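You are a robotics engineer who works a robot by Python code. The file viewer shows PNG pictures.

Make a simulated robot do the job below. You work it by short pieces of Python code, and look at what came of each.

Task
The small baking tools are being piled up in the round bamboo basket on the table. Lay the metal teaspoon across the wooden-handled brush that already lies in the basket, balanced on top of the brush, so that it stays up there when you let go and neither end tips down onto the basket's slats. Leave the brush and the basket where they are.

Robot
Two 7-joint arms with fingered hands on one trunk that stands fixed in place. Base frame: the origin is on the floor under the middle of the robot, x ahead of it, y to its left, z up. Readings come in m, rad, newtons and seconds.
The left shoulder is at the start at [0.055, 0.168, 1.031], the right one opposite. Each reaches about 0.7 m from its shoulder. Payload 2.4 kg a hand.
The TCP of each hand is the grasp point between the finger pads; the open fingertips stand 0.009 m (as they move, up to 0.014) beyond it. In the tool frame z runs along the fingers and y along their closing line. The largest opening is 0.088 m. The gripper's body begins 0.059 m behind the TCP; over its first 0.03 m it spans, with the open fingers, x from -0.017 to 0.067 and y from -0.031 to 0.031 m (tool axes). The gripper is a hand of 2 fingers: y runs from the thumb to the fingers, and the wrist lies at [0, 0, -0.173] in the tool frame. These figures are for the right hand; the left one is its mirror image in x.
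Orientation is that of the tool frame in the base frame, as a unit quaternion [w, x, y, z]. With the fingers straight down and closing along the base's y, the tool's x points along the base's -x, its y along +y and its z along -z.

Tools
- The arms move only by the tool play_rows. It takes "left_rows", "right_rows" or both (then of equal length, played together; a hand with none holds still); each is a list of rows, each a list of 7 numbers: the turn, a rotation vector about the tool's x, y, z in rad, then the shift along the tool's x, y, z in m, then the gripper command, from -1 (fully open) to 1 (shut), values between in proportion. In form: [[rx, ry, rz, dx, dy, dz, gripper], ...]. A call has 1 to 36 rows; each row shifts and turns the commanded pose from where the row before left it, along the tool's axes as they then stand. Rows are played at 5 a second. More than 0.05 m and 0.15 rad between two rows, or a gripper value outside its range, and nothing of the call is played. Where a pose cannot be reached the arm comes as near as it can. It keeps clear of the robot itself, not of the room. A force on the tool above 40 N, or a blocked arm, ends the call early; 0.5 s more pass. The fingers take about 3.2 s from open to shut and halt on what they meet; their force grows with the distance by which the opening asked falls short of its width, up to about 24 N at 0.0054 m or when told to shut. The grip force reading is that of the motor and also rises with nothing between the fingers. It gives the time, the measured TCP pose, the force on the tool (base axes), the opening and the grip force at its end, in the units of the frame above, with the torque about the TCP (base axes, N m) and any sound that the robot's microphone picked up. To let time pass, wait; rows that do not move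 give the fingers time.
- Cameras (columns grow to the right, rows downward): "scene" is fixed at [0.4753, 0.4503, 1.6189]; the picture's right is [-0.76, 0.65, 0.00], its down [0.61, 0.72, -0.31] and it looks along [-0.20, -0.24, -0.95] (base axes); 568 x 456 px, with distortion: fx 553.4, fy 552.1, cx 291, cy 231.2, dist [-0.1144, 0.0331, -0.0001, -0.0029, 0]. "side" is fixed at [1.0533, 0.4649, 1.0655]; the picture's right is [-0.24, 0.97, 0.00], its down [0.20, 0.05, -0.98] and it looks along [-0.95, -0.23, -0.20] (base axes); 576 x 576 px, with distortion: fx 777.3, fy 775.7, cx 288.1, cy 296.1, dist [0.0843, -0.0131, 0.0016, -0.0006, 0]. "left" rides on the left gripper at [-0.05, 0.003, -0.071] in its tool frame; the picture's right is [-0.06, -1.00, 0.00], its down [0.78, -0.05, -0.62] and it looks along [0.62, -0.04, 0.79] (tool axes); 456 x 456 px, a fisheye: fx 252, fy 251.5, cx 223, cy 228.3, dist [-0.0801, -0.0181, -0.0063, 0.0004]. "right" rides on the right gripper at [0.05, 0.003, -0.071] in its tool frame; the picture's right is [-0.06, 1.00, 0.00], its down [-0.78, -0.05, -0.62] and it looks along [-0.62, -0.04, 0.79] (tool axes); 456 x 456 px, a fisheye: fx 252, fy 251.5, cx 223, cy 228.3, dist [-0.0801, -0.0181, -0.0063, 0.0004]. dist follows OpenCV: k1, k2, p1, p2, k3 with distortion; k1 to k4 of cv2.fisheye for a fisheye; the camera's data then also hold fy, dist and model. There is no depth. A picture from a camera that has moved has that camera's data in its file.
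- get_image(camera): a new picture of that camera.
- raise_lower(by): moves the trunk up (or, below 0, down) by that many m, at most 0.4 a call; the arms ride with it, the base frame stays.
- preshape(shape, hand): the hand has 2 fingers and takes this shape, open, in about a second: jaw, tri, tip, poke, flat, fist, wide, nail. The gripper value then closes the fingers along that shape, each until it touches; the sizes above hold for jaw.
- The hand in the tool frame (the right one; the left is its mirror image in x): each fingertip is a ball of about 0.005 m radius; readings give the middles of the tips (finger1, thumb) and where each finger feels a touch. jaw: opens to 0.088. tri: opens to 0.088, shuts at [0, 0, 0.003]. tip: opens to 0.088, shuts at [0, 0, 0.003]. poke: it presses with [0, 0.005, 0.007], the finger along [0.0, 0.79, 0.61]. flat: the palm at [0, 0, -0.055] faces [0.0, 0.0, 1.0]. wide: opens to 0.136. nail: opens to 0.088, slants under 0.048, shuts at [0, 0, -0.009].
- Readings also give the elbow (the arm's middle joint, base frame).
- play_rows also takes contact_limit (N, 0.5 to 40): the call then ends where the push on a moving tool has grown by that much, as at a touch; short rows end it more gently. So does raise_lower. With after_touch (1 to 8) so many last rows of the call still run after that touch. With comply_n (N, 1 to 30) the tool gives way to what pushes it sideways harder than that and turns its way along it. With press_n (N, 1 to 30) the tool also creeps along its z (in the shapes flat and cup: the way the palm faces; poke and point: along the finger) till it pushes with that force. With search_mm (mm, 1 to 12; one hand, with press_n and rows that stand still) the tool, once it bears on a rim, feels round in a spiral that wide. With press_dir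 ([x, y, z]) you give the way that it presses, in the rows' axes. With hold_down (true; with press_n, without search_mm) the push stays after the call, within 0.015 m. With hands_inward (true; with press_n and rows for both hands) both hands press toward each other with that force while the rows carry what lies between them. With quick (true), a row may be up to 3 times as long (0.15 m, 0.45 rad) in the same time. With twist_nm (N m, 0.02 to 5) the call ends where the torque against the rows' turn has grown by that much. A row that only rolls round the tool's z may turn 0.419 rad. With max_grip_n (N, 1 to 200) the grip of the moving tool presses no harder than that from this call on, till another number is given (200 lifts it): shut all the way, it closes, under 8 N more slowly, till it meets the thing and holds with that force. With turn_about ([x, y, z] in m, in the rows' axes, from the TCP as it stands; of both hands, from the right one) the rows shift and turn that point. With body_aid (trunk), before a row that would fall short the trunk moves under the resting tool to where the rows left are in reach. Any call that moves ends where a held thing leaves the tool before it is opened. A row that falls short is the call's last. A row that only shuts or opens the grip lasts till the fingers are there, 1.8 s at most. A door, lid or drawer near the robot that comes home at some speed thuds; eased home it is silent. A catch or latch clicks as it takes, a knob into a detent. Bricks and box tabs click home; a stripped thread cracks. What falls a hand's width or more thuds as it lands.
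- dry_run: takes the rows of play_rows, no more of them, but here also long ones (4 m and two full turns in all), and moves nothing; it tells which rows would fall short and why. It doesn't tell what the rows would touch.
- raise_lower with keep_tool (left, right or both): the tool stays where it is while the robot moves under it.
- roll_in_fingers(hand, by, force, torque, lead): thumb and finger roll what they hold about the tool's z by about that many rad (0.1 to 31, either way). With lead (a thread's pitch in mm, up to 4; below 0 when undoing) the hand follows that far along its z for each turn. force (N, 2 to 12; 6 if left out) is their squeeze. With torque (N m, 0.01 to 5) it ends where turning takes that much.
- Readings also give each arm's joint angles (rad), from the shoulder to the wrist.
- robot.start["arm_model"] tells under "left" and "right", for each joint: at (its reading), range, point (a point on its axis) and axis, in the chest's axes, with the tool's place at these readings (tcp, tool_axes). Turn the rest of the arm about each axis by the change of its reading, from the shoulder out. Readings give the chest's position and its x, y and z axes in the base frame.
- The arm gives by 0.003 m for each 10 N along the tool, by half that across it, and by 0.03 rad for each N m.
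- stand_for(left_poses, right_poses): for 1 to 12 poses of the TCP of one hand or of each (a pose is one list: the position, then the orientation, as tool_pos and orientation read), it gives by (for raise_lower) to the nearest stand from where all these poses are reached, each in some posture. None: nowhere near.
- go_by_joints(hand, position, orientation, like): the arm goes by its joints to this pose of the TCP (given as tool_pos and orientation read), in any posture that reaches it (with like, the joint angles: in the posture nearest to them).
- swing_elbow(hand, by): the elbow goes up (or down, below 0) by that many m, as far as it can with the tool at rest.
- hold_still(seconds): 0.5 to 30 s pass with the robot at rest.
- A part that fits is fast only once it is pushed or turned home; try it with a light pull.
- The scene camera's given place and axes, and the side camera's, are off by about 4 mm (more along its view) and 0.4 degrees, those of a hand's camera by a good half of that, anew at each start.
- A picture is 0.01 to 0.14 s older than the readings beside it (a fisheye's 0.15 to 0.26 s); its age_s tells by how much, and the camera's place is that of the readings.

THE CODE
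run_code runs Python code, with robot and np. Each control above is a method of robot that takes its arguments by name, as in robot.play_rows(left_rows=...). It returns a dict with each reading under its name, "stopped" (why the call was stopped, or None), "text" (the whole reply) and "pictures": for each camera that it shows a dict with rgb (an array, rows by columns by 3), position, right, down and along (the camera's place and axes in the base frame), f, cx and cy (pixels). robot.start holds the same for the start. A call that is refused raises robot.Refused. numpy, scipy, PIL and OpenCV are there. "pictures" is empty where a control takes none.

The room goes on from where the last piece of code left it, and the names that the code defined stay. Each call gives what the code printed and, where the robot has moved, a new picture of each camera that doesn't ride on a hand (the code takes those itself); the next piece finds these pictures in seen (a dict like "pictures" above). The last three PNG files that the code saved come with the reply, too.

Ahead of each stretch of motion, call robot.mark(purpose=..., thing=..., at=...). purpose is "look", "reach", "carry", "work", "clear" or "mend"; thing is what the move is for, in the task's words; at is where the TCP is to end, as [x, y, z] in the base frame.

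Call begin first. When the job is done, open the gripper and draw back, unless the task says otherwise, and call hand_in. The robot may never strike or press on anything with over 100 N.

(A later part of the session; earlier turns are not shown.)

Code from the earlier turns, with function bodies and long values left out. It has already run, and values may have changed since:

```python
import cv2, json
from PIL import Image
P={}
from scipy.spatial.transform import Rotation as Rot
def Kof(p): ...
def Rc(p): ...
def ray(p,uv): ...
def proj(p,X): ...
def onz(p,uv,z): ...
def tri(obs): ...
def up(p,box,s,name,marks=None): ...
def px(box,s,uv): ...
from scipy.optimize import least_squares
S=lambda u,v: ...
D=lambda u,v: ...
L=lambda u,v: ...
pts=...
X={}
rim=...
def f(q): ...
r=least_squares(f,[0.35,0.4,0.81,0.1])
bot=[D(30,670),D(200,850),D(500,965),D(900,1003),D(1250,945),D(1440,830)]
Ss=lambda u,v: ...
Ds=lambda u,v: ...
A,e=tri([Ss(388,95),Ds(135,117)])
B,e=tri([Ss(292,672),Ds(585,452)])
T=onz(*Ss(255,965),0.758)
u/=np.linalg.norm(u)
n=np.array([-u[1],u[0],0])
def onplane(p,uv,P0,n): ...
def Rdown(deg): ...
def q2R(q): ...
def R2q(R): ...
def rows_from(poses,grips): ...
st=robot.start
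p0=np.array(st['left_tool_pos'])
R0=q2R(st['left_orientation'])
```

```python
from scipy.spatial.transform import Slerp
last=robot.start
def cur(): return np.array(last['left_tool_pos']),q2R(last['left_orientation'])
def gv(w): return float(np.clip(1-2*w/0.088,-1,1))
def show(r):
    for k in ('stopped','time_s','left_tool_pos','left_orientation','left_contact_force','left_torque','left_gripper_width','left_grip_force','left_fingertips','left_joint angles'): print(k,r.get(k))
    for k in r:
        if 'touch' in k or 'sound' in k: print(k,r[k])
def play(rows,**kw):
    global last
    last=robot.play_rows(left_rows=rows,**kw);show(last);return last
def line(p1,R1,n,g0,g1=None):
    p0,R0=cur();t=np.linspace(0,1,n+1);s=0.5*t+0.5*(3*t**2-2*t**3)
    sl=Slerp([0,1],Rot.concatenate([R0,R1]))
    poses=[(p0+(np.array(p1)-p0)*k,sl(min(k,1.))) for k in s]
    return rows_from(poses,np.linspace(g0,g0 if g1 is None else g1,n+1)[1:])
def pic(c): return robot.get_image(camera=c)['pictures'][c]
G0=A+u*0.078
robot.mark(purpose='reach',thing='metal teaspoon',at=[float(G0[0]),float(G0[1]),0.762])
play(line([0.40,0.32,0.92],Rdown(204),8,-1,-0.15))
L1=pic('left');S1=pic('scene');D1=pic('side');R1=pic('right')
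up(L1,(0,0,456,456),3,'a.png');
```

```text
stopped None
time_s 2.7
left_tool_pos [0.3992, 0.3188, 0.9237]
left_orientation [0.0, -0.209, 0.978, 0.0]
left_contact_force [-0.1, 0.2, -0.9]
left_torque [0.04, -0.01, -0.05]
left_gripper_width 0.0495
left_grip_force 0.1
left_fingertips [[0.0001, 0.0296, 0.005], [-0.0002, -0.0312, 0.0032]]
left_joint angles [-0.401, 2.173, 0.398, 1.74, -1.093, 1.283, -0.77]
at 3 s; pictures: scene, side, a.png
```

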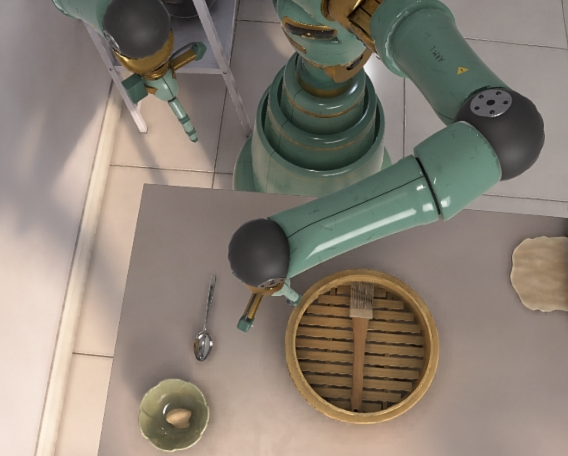

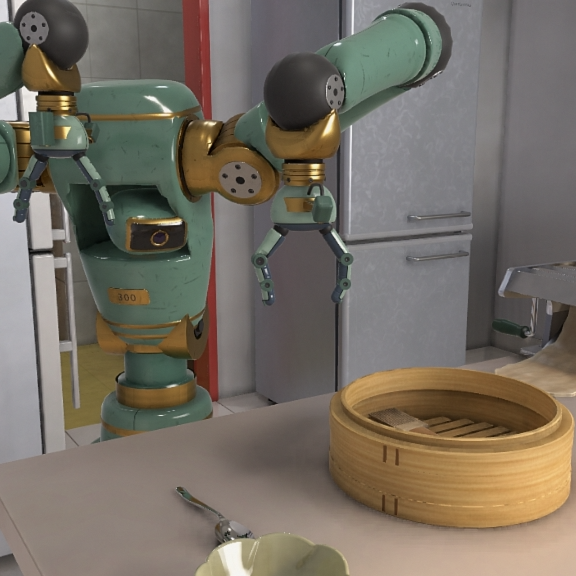

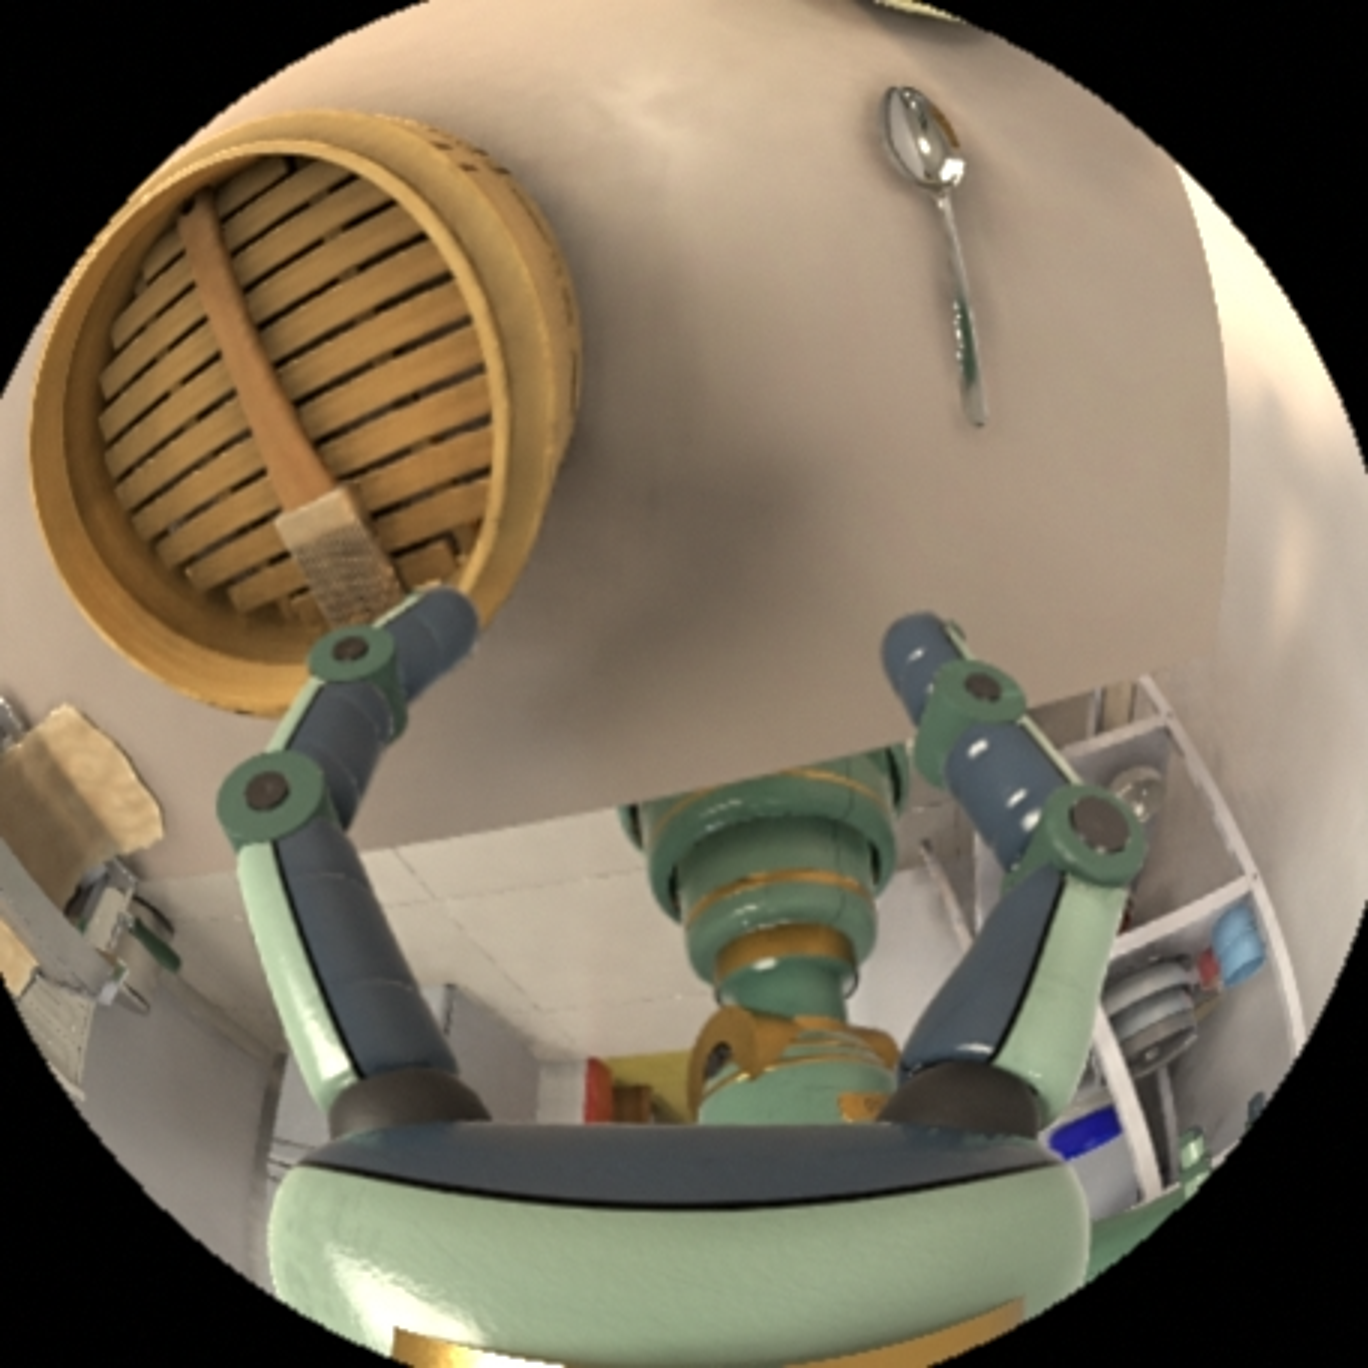

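```python
up(L1,(20,40,180,230),7,'a.png');up(L1,(280,20,350,150),10,'b.png');up(S1,(280,262,445,430),7,'c.png');
print({k:v for k,v in L1.items() if k!='rgb'}); print(last['text'])
```

```text
{'position': array([0.4442, 0.3416, 0.9954]), 'right': array([ 0.464 , -0.8859,  0.0009]), 'down': array([-0.6967, -0.3642,  0.618 ]), 'along': array([-0.5471, -0.2874, -0.7862]), 'f': 252.0, 'cx': 223.0, 'cy': 228.3, 'fy': 251.5, 'dist': array([-0.0801, -0.0181, -0.0063,  0.0004]), 'model': 'fisheye', 'age_s': 0.195}
time_s: 2.7
left_tool_pos: [0.3992, 0.3188, 0.9237]
left_orientation: [0.0, -0.209, 0.978, 0.0]
left_contact_force: [-0.1, 0.2, -0.9]
left_torque: [0.04, -0.01, -0.05]
left_gripper_width: 0.0495
left_grip_force: 0.1
left_shape: jaw
left_fingertips: [[0.0001, 0.0296, 0.005], [-0.0002, -0.0312, 0.0032]]
left_joint angles: [-0.401, 2.173, 0.398, 1.74, -1.093, 1.283, -0.77]
left_elbow: [0.1597, 0.3839, 1.1603]
right_tool_pos: [0.3529, 0.0638, 0.982]
right_orientation: [-0.002, -0.001, 1.0, -0.001]
right_contact_force: [0.9, 0.6, -0.2]
right_torque: [-0.01, -0.01, 0.01]
right_gripper_width: 0.0881
right_grip_force: 0.1
right_shape: jaw
right_fingertips: [[-0.0004, 0.0483, 0.0043], [-0.0002, -0.0503, 0.0034]]
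right_joint angles: [1.737, 0.075, -1.127, 1.649, 1.634, -2.014, 0.023]
right_elbow: [0.3261, -0.1616, 1.0492]
left joints allow a turn about the tool's z of: [2.269, -4.014]
trunk travel left (down, up): [-0.262, 0.588]
chest position: [0.0393, 0.0012, 1.0323]
chest axes: [[0.9898, -0.0003, -0.1425], [0.0, 1.0, -0.0016], [0.1425, 0.0015, 0.9898]]
at 3 s; pictures: a.png, b.png, c.png
```

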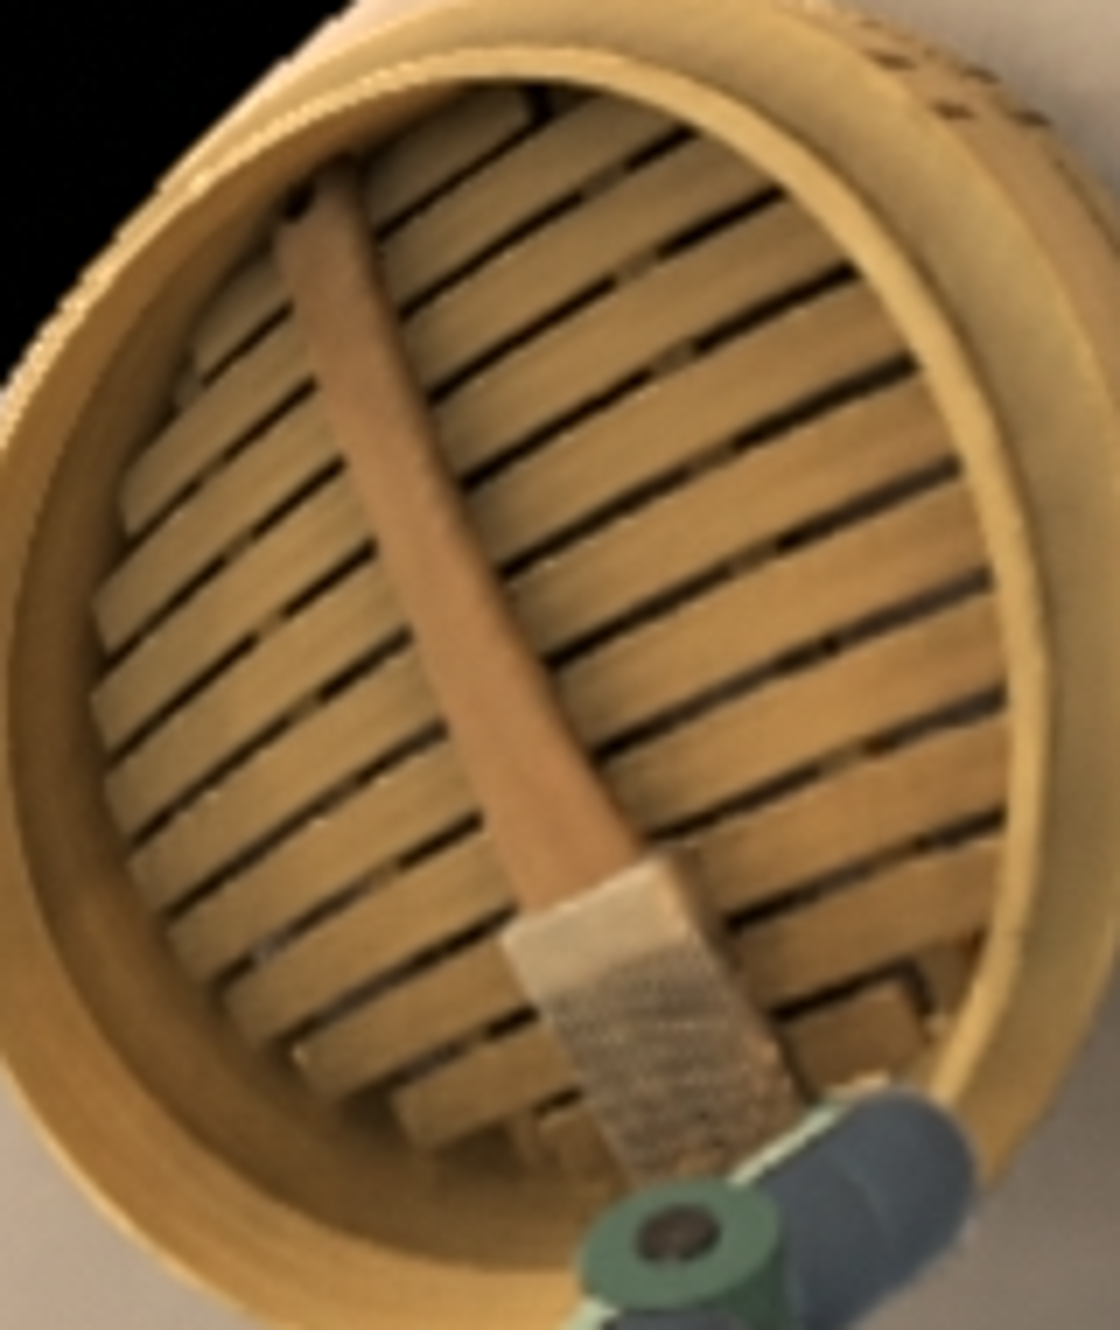

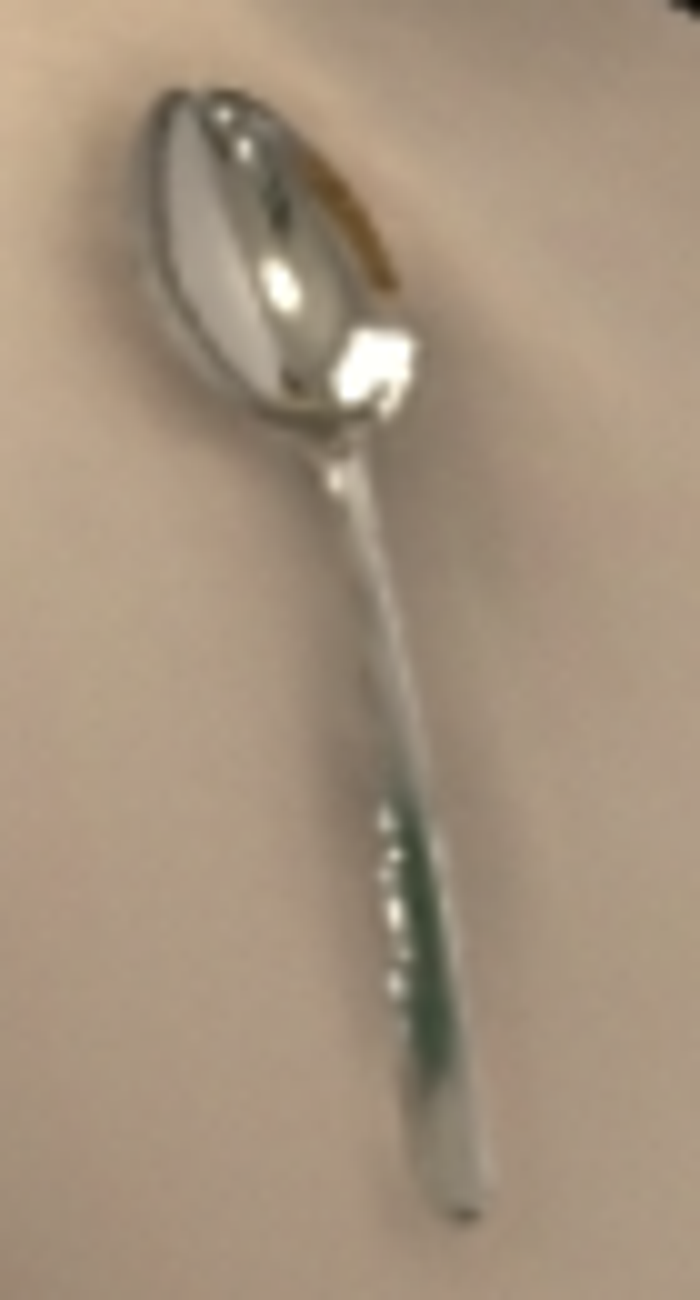

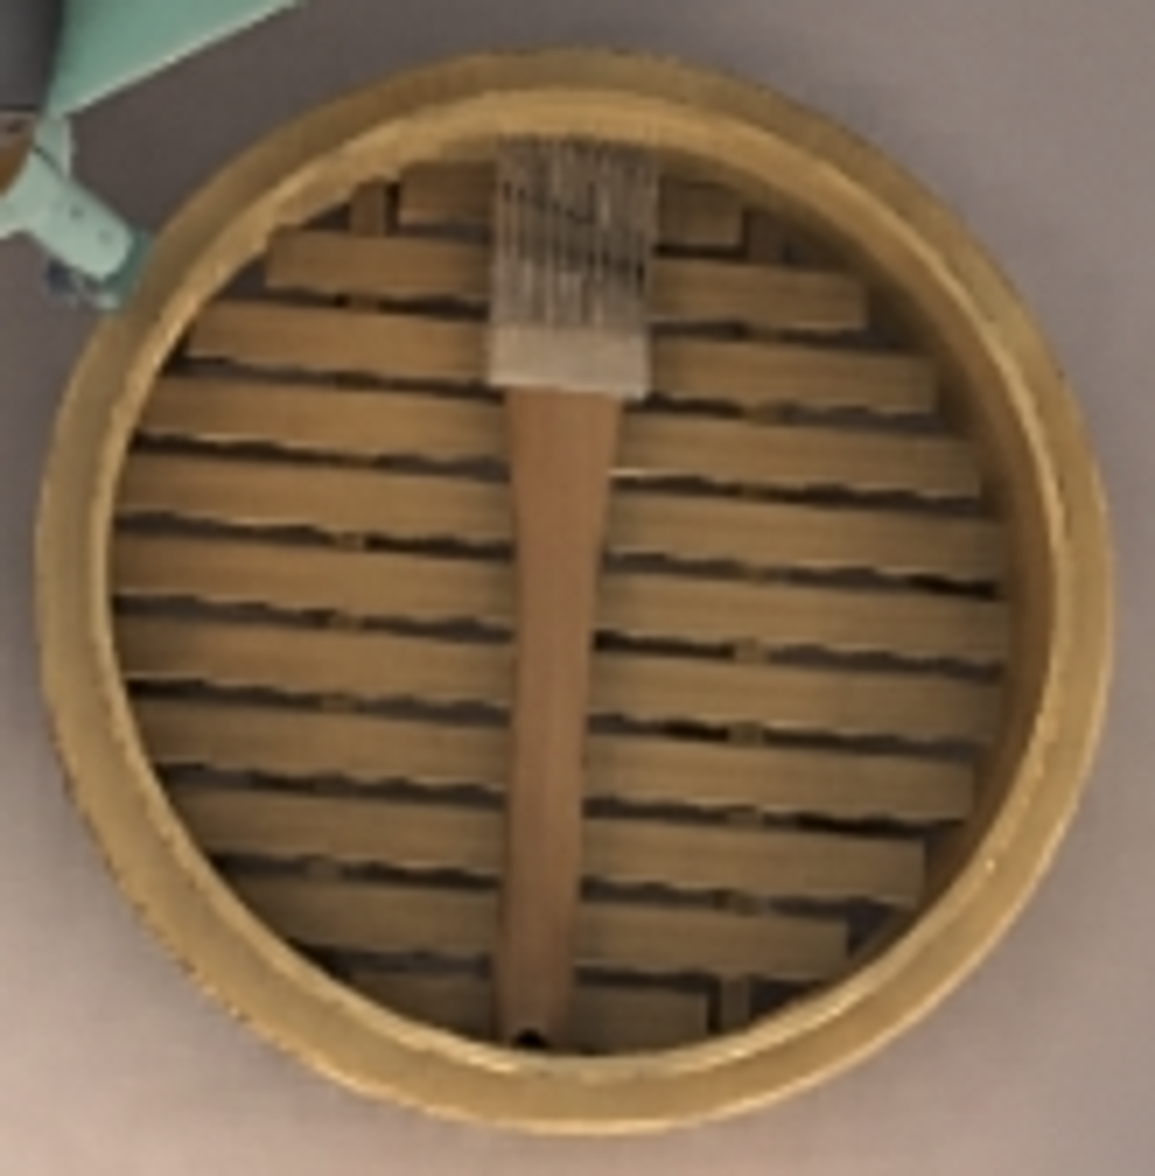

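```python
rd0=robot.start; rd1=last
def tips(rd,h='left'): return np.array(rd[h+'_tool_pos'])+q2R(rd[h+'_orientation']).apply(rd[h+'_fingertips'])
a=up(D1,(240,240,370,320),8,'a.png',proj(D1,tips(rd1)))
b=up(P['side'],(330,110,460,190),8,'a.png',proj(P['side'],tips(rd0)))
c=up(P['side'],(0,160,130,240),8,'a.png',proj(P['side'],tips(rd0,'right')))
Image.fromarray(np.vstack([a,b,c])).save('a.png')
up(L1,(100,170,350,270),6,'b.png',proj(L1,tips(rd1)))
sl=[onz(*S(*uv),0.763) for uv in [(864,330),(933,414),(978,497),(1003,582),(1007,665),(1000,745),(935,358),(975,440),(1000,522),(1008,603)]]
up(P['side'],(325,360,576,460),6,'c.png',proj(P['side'],np.array(sl)));
```

```text
at 3 s; pictures: a.png, b.png, c.png
```

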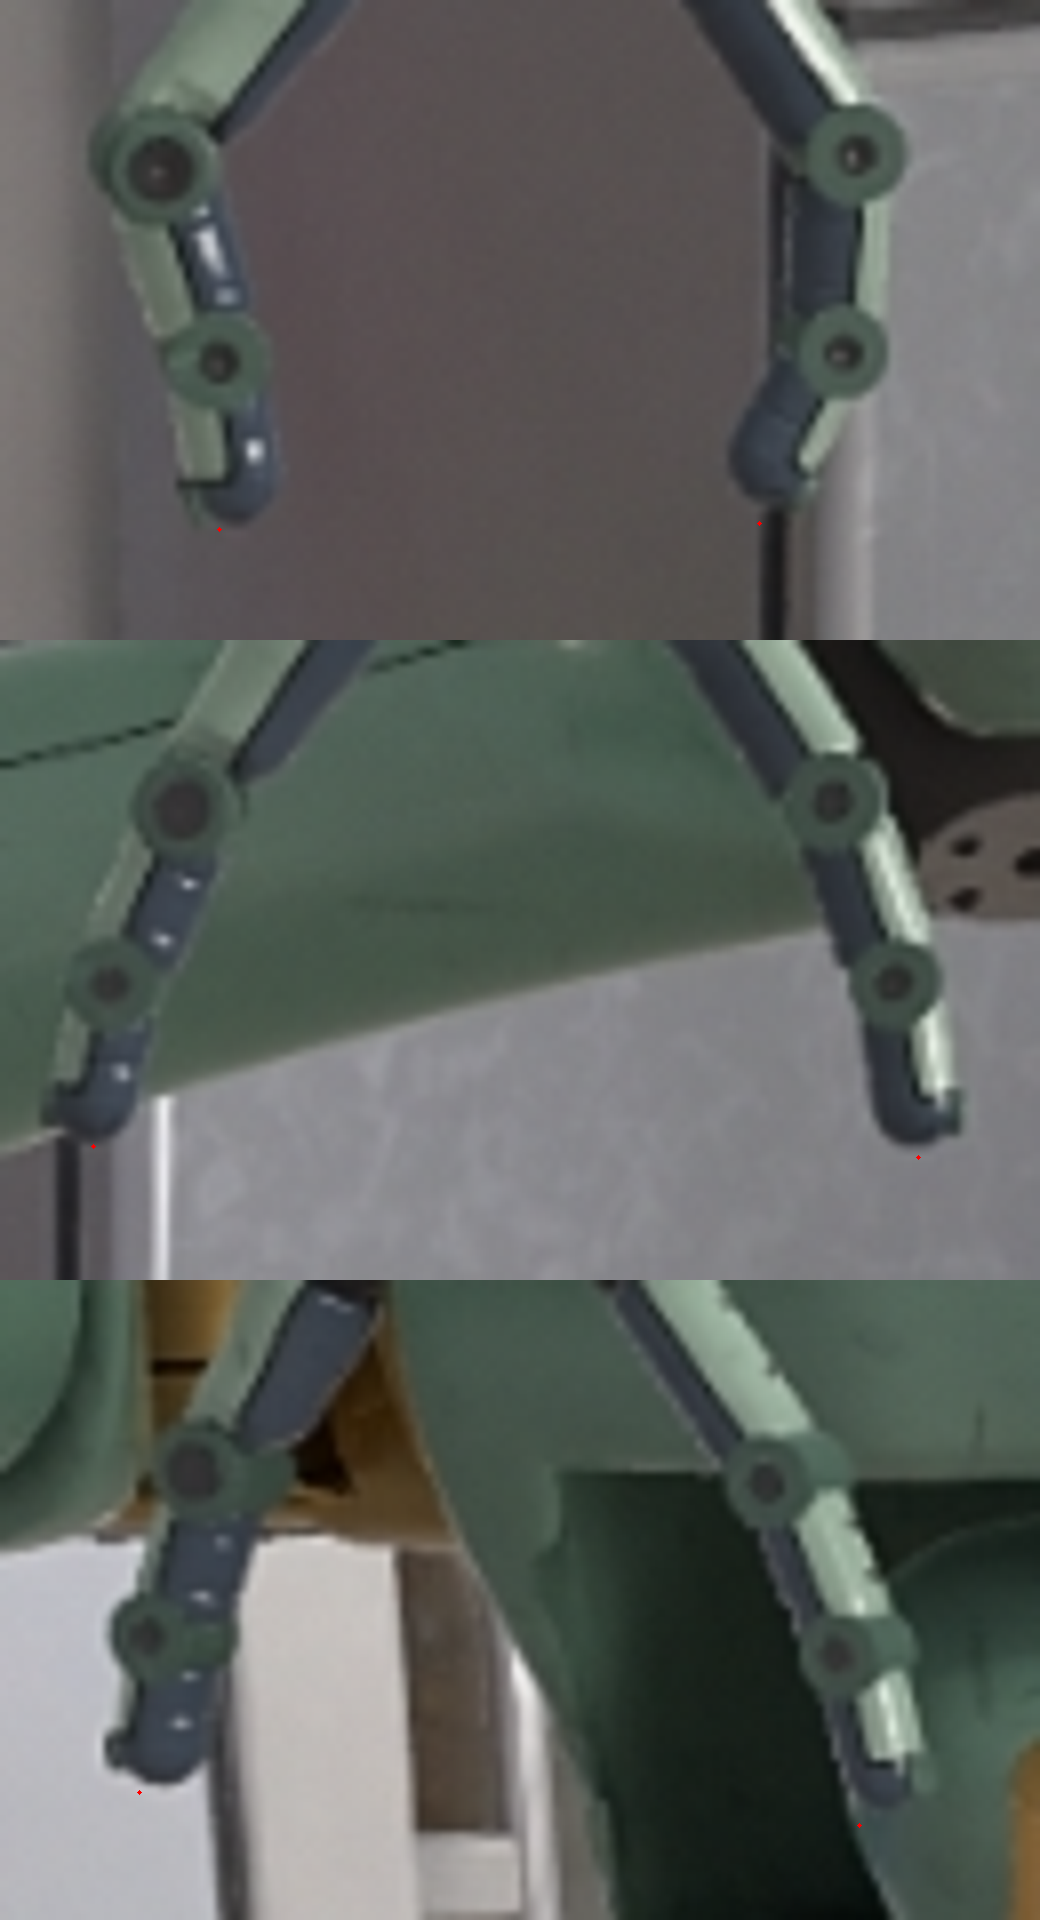

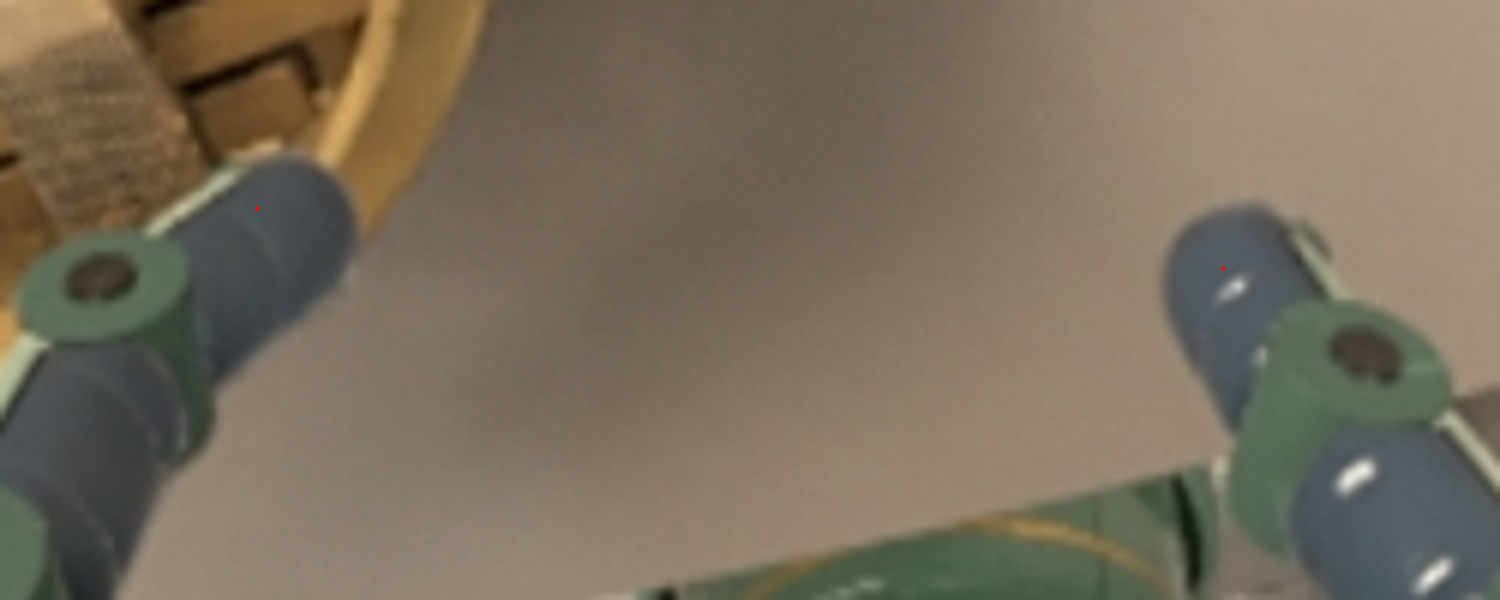

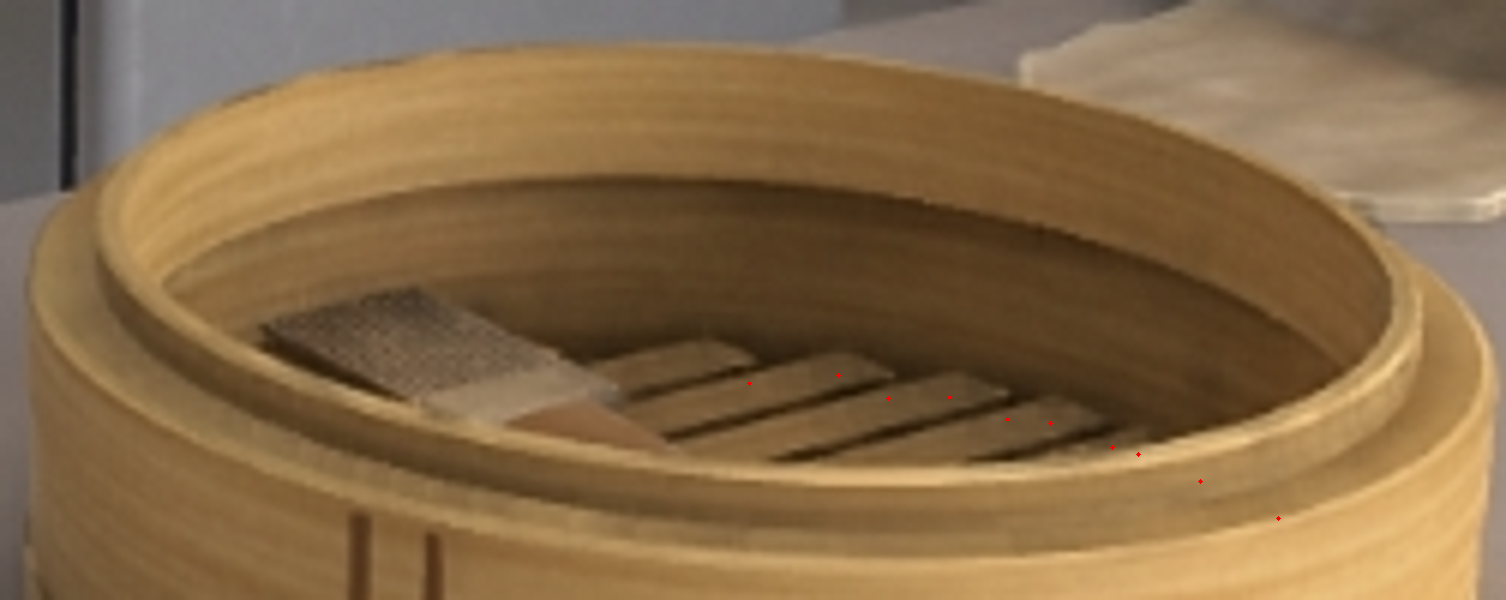

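```python
for c in P: P[c]['cam']=c
L1['cam']='left';S1['cam']='scene';D1['cam']='side';R1['cam']='right'
def pic(c):
    p=robot.get_image(camera=c)['pictures'][c];p['cam']=c;return p
M=lambda u,v:(L1,px((20,40),7,(u,v)))
Ms=lambda u,v:(L1,px((280,20),10,(u,v)))
pts={
'fer_R':[S(648,396),L(642,630),D(614,385),M(499,934)],
'fer_L':[S(489,386),L(752,530),M(661,857)],
'bri_R':[S(660,146),D(415,287)],
'bri_L':[S(500,138),D(263,327)],
'hole':[S(530,1040),L(298,245),M(297,205)],
'slat2R':[S(864,330),L(553,818),D(755,358),M(392,1098)],
'slat3R':[S(933,414),L(456,812),D(893,372),M(294,1052)],
'slat4R':[S(978,497),L(380,795),D(1010,392),M(220,995)],
'slat11R':[S(706,993),L(235,378),M(203,378)],
'slat10R':[S(845,975),L(175,470)],
'slat11L':[S(355,968),L(462,170),M(530,118)],
'slat2L':[S(266,284),L(982,458)],
'slat1L':[S(400,221),L(935,582),M(900,980)],
'hend':[Ss(388,95),Ds(135,117),Ms(462,1222),(P['left'],px((275,0),12,(806,552))),(P['right'],px((0,0),2,(1568-912,318)))],
'neck':[Ss(292,672),Ds(585,452),Ms(328,425)],
'btip':[Ss(255,965),Ms(190,88)],
'corner':[(P['scene'],np.array((144,183))),(P['left'],px((0,0),2,(838,194))),(P['right'],px((0,0),2,(1276-912,317)))],
}
known=[(D1,px((240,240),8,(236,483)),tips(rd1)[1]),(D1,px((240,240),8,(772,462)),tips(rd1)[0]),
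(P['side'],px((330,110),8,(92,1100-640)),tips(rd0)[1]),(P['side'],px((330,110),8,(915,1104-640)),tips(rd0)[0]),
(P['side'],px((0,160),8,(165,1742-1280)),tips(rd0,'right')[1]),(P['side'],px((0,160),8,(882,1770-1280)),tips(rd0,'right')[0]),
(L1,px((100,170),6,(283,228)),tips(rd1)[0]),(L1,px((100,170),6,(1240,280)),tips(rd1)[1])]
cams=['scene','side','left','right'];CAL={c:np.zeros(6) for c in cams}
def cor(p,d=None):
    d=CAL[p['cam']] if d is None else d
    R=Rc(p);R2=R@Rot.from_rotvec(d[:3]).as_matrix();q=dict(p)
    q['position']=p['position']+R@d[3:];q['right'],q['down'],q['along']=R2.T;return q
def BA(verbose=True):
    names=list(pts);x0=np.r_[np.concatenate([CAL[c] for c in cams]),np.concatenate([tri(pts[k])[0] for k in names]),0.762]
    def f(x):
        C={c:x[6*i:6*i+6] for i,c in enumerate(cams)};Xs=x[24:-1].reshape(-1,3);r=[];cache={}
        def g(p):
            if id(p) not in cache: cache[id(p)]=cor(p,C[p['cam']])
            return cache[id(p)]
        for c in cams:
            k=1 if c in('scene','side') else .6
            r+=list(C[c]/(k*np.array([.005,.005,.005,.003,.003,.005])))
        for k,Xk in zip(names,Xs):
            for p,uv in pts[k]: r+=list((proj(g(p),Xk)-uv)/(.5 if k not in('corner','hole') else 1.))
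            if k.startswith('slat'): r.append((Xk[2]-x[-1])/.0003)
        for p,uv,Xk in known:
            s=np.hypot(.6,.0006*p['f']/np.linalg.norm(Xk-p['position']));r+=list((proj(g(p),Xk)-uv)/s)
        return np.array(r)
    s=least_squares(f,x0,x_scale=1e-3,loss='soft_l1',f_scale=2)
    for i,c in enumerate(cams): CAL[c]=s.x[6*i:6*i+6];print(c,CAL[c])
    for k,Xk in zip(names,s.x[24:-1].reshape(-1,3)):
        X[k]=Xk;print(k,Xk,[tuple(np.round(proj(cor(p),Xk)-uv,1).tolist()) for p,uv in pts[k]])
    print('slat z',s.x[-1],[tuple(np.round(proj(cor(p),Xk)-uv,1).tolist()) for p,uv,Xk in known])
BA()
def f(q): return [np.linalg.norm(onz(cor(p),uv,q[2])[:2]-q[:2])-q[3] for p,uv in rim]
r=least_squares(f,[0.35,0.4,0.81,0.1]);print(r.x,np.array(r.fun));BC=r.x
for z in (0.74,0.743,0.746): print(z,[np.linalg.norm(onz(cor(p),uv,z)[:2]-r.x[:2]).round(4).item() for p,uv in bot])
```

```text
scene [-0.0011  0.0019  0.0037 -0.0002  0.0012  0.009 ]
side [-0.0071  0.0025  0.0036 -0.0036  0.0012 -0.0062]
left [ 0.0006  0.0014  0.0082 -0.0016 -0.0014 -0.    ]
right [-0.0014 -0.0003  0.0008 -0.      0.0015  0.0014]
fer_R [0.2914 0.4253 0.7702] [(-0.5, -0.3), (0.1, -0.1), (0.7, -0.0), (0.2, 0.2)]
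fer_L [0.316  0.4016 0.7713] [(0.0, -0.2), (0.4, 0.2), (-0.4, -0.4)]
bri_R [0.2509 0.3867 0.7699] [(-0.0, -0.0), (0.0, 0.0)]
bri_L [0.2767 0.3624 0.7696] [(0.1, 0.1), (-0.1, -0.0)]
hole [0.4021 0.5101 0.7712] [(0.1, -0.0), (-0.1, -0.2), (0.1, 0.1)]
slat2R [0.2415 0.4468 0.7585] [(0.2, -0.1), (0.3, -0.3), (-0.0, -0.1), (-0.3, 0.0)]
slat3R [0.2429 0.4709 0.7586] [(0.3, 0.0), (0.3, 0.1), (-0.0, -0.1), (-0.1, -0.3)]
slat4R [0.2482 0.4908 0.7586] [(0.3, 0.1), (-0.1, 0.0), (-0.1, 0.0), (0.3, -0.1)]
slat11R [0.366  0.5284 0.7586] [(0.1, -0.2), (0.0, 0.2), (-0.0, -0.4)]
slat10R [0.3421 0.5448 0.7585] [(-0.7, -0.0), (-0.4, 0.6)]
slat11L [0.4194 0.4751 0.7585] [(-0.2, -0.1), (0.0, 0.1), (-0.2, -0.1)]
slat2L [0.3367 0.3521 0.7586] [(-0.0, 0.5), (0.2, 0.3)]
slat1L [0.3039 0.3603 0.7586] [(-0.0, -0.0), (0.3, 0.3), (-0.2, -0.4)]
hend [0.431  0.2068 0.743 ] [(0.2, 0.2), (-0.1, -0.1), (-0.4, -0.6), (0.7, 1.0), (-0.0, 0.2)]
neck [0.5    0.2727 0.7531] [(0.2, 0.4), (-0.7, -0.2), (-0.5, -0.1)]
btip [0.5323 0.3023 0.7466] [(-0.1, -0.1), (-0.1, -0.1)]
corner [0.4224 0.0047 0.7476] [(0.3, -0.7), (0.6, -1.9), (0.0, -0.2)]
slat z 0.7585520209593717 [(0.2, -1.1), (0.1, 0.6), (1.1, -0.3), (0.6, 0.3), (-0.2, 1.0), (-0.2, 1.3), (-0.9, 1.2), (0.6, 1.4)]
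[0.335  0.4459 0.8143 0.0986] [ 0.0005  0.0004  0.0017  0.0017  0.0003 -0.0014 -0.0005  0.0017  0.0009 -0.0001  0.0004 -0.0019  0.0018  0.0008  0.0021 -0.0041 -0.     -0.0011  0.0007
 -0.0002 -0.0007 -0.0006  0.0022  0.0005 -0.0027 -0.0009 -0.0029 -0.      0.0013]
0.74 [0.1127, 0.1104, 0.11, 0.1073, 0.1059, 0.1094]
0.743 [0.1133, 0.1143, 0.1155, 0.1128, 0.1098, 0.1105]
0.746 [0.1143, 0.1184, 0.1209, 0.1184, 0.1139, 0.1121]
at 3 s; pictures: none, as the robot has not moved
```

```python
A=X['hend'];T=X['btip'];u=T-A;u[2]=0;Ls=np.linalg.norm(u);u/=Ls;n=np.array([-u[1],u[0],0]);print(Ls,np.degrees(np.arctan2(u[1],u[0])),(X['neck']-A)@n,(X['neck']-A)@u)
def rect(p,O,e1,e2,r1,r2,res=1e-4,grid=True):
    a=np.arange(r1[0],r1[1],res);b=np.arange(r2[1],r2[0],-res)
    Q=O+a[None,:,None]*e1+b[:,None,None]*e2
    uv=proj(cor(p),Q.reshape(-1,3)).reshape(len(b),len(a),2).astype(np.float32)
    im=cv2.remap(p['rgb'],uv[...,0],uv[...,1],cv2.INTER_CUBIC)
    if grid:
        for s in np.arange(np.ceil(r1[0]*100),r1[1]*100)/100:
            x=int((s-r1[0])/res);cv2.putText(im,'%d'%round(s*1000),(x-8,12),0,.4,(255,255,0),1)
            for t in np.arange(np.ceil(r2[0]*200),r2[1]*200)/200:
                cv2.circle(im,(x,int((r2[1]-t)/res)),2 if abs(t)<1e-6 else 1,(255,0,0) if abs(t)<1e-6 else (255,255,0),-1)
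    return im
ez=np.array([0,0,1.]);O=np.array([A[0],A[1],0.74])
ims=[rect(p,O,u,ez,(-.01,.15),(-.012,.028)) for p in (D1,P['left'],L1,R1)]
Image.fromarray(np.vstack(ims)).save('a.png')
ims=[rect(p,O+ez*.008,u,n,(-.01,.15),(-.022,.022)) for p in (S1,L1,D1)]
Image.fromarray(np.vstack(ims)).save('b.png')
```

```text
0.1391769527061768 43.33804518856167 0.0006728840479074429 0.09539643991360008
at 3 s; pictures: a.png, b.png
```

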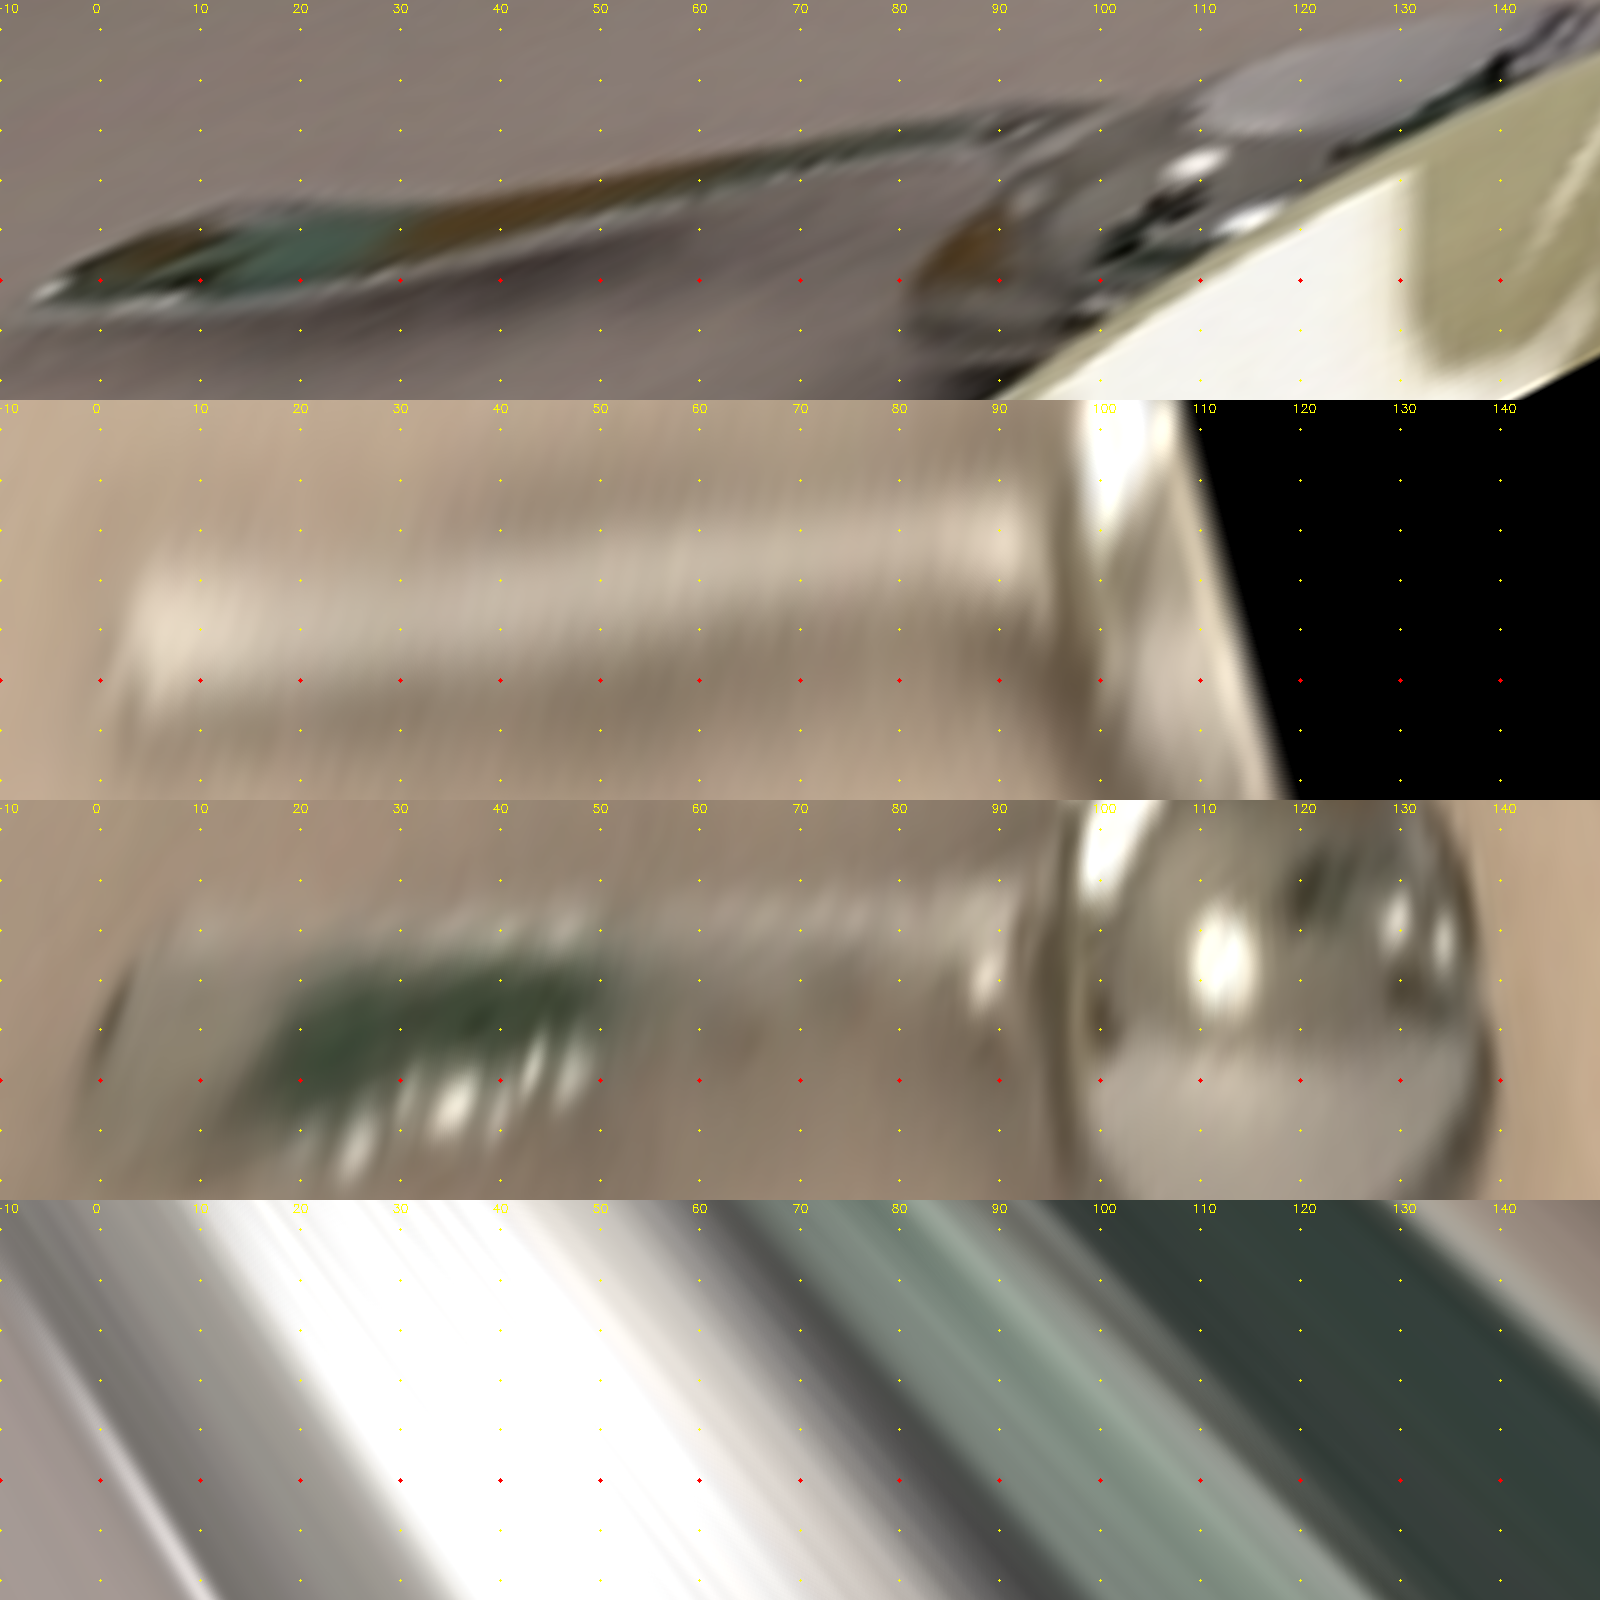

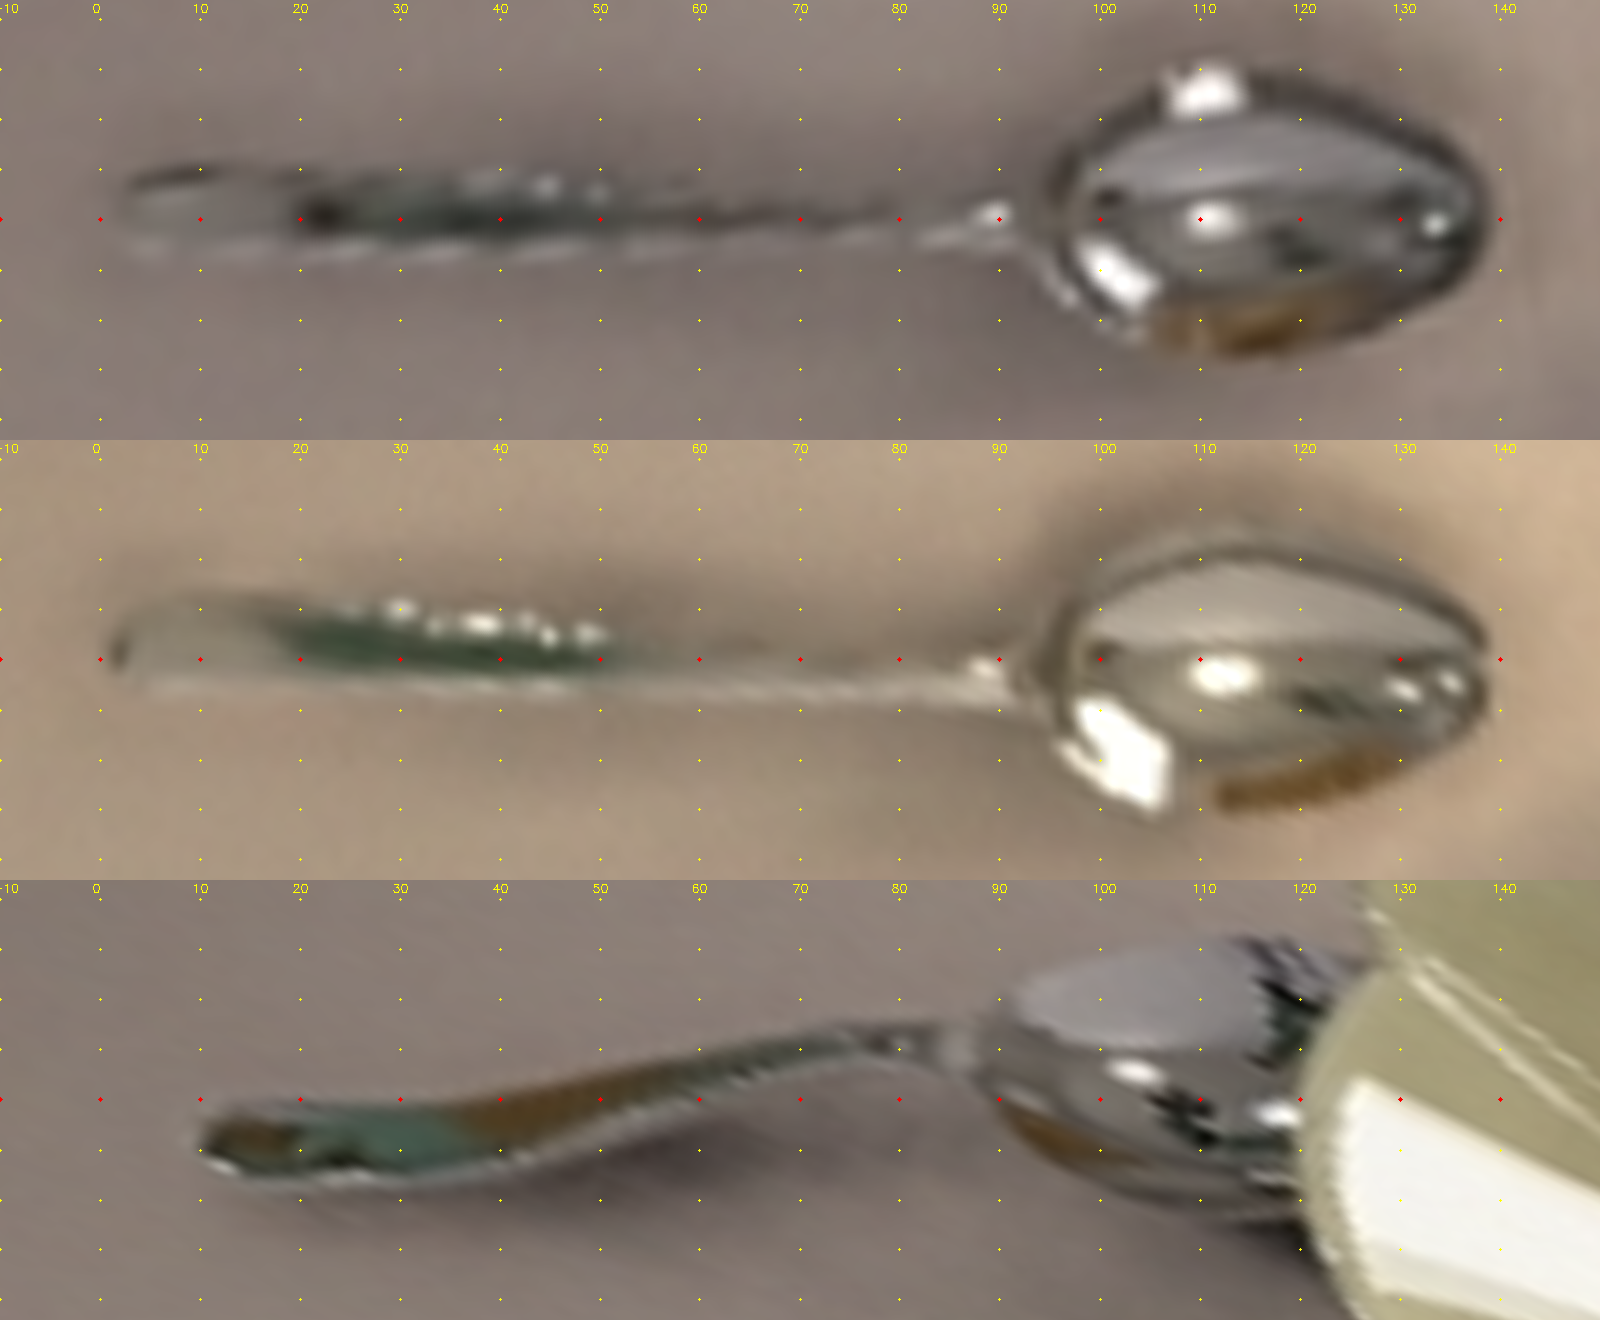

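```python
yaw_s=180+np.degrees(np.arctan2(u[1],u[0]))
H=O+u*0.075;H[2]=0.795
play(line(H,Rdown(yaw_s),8,-0.15,gv(0.018)))
rd2=last
L2=pic('left');S2=pic('scene');D2=pic('side')
up(L2,(0,0,456,456),3,'a.png');up(D2,(140,400,290,560),7,'b.png',proj(cor(D2),tips(rd2)));
ims=[rect(L2,O+ez*h,u,n,(-.01,.15),(-.022,.022)) for h in (0.003,.008,.013)]
Image.fromarray(np.vstack(ims)).save('c.png')
```

```text
stopped None
time_s 4.8
left_tool_pos [0.4865, 0.2576, 0.7919]
left_orientation [0.001, -0.369, 0.929, -0.004]
left_contact_force [0.1, 0.4, -0.7]
left_torque [0.0, 0.0, 0.01]
left_gripper_width 0.0168
left_grip_force 0.0
left_fingertips [[-0.0001, 0.0136, 0.0035], [0.0002, -0.0139, 0.0027]]
left_joint angles [-1.019, 2.538, 0.531, 1.351, -0.949, 0.935, -0.461]
at 5 s; pictures: scene, side, a.png, b.png, c.png
```

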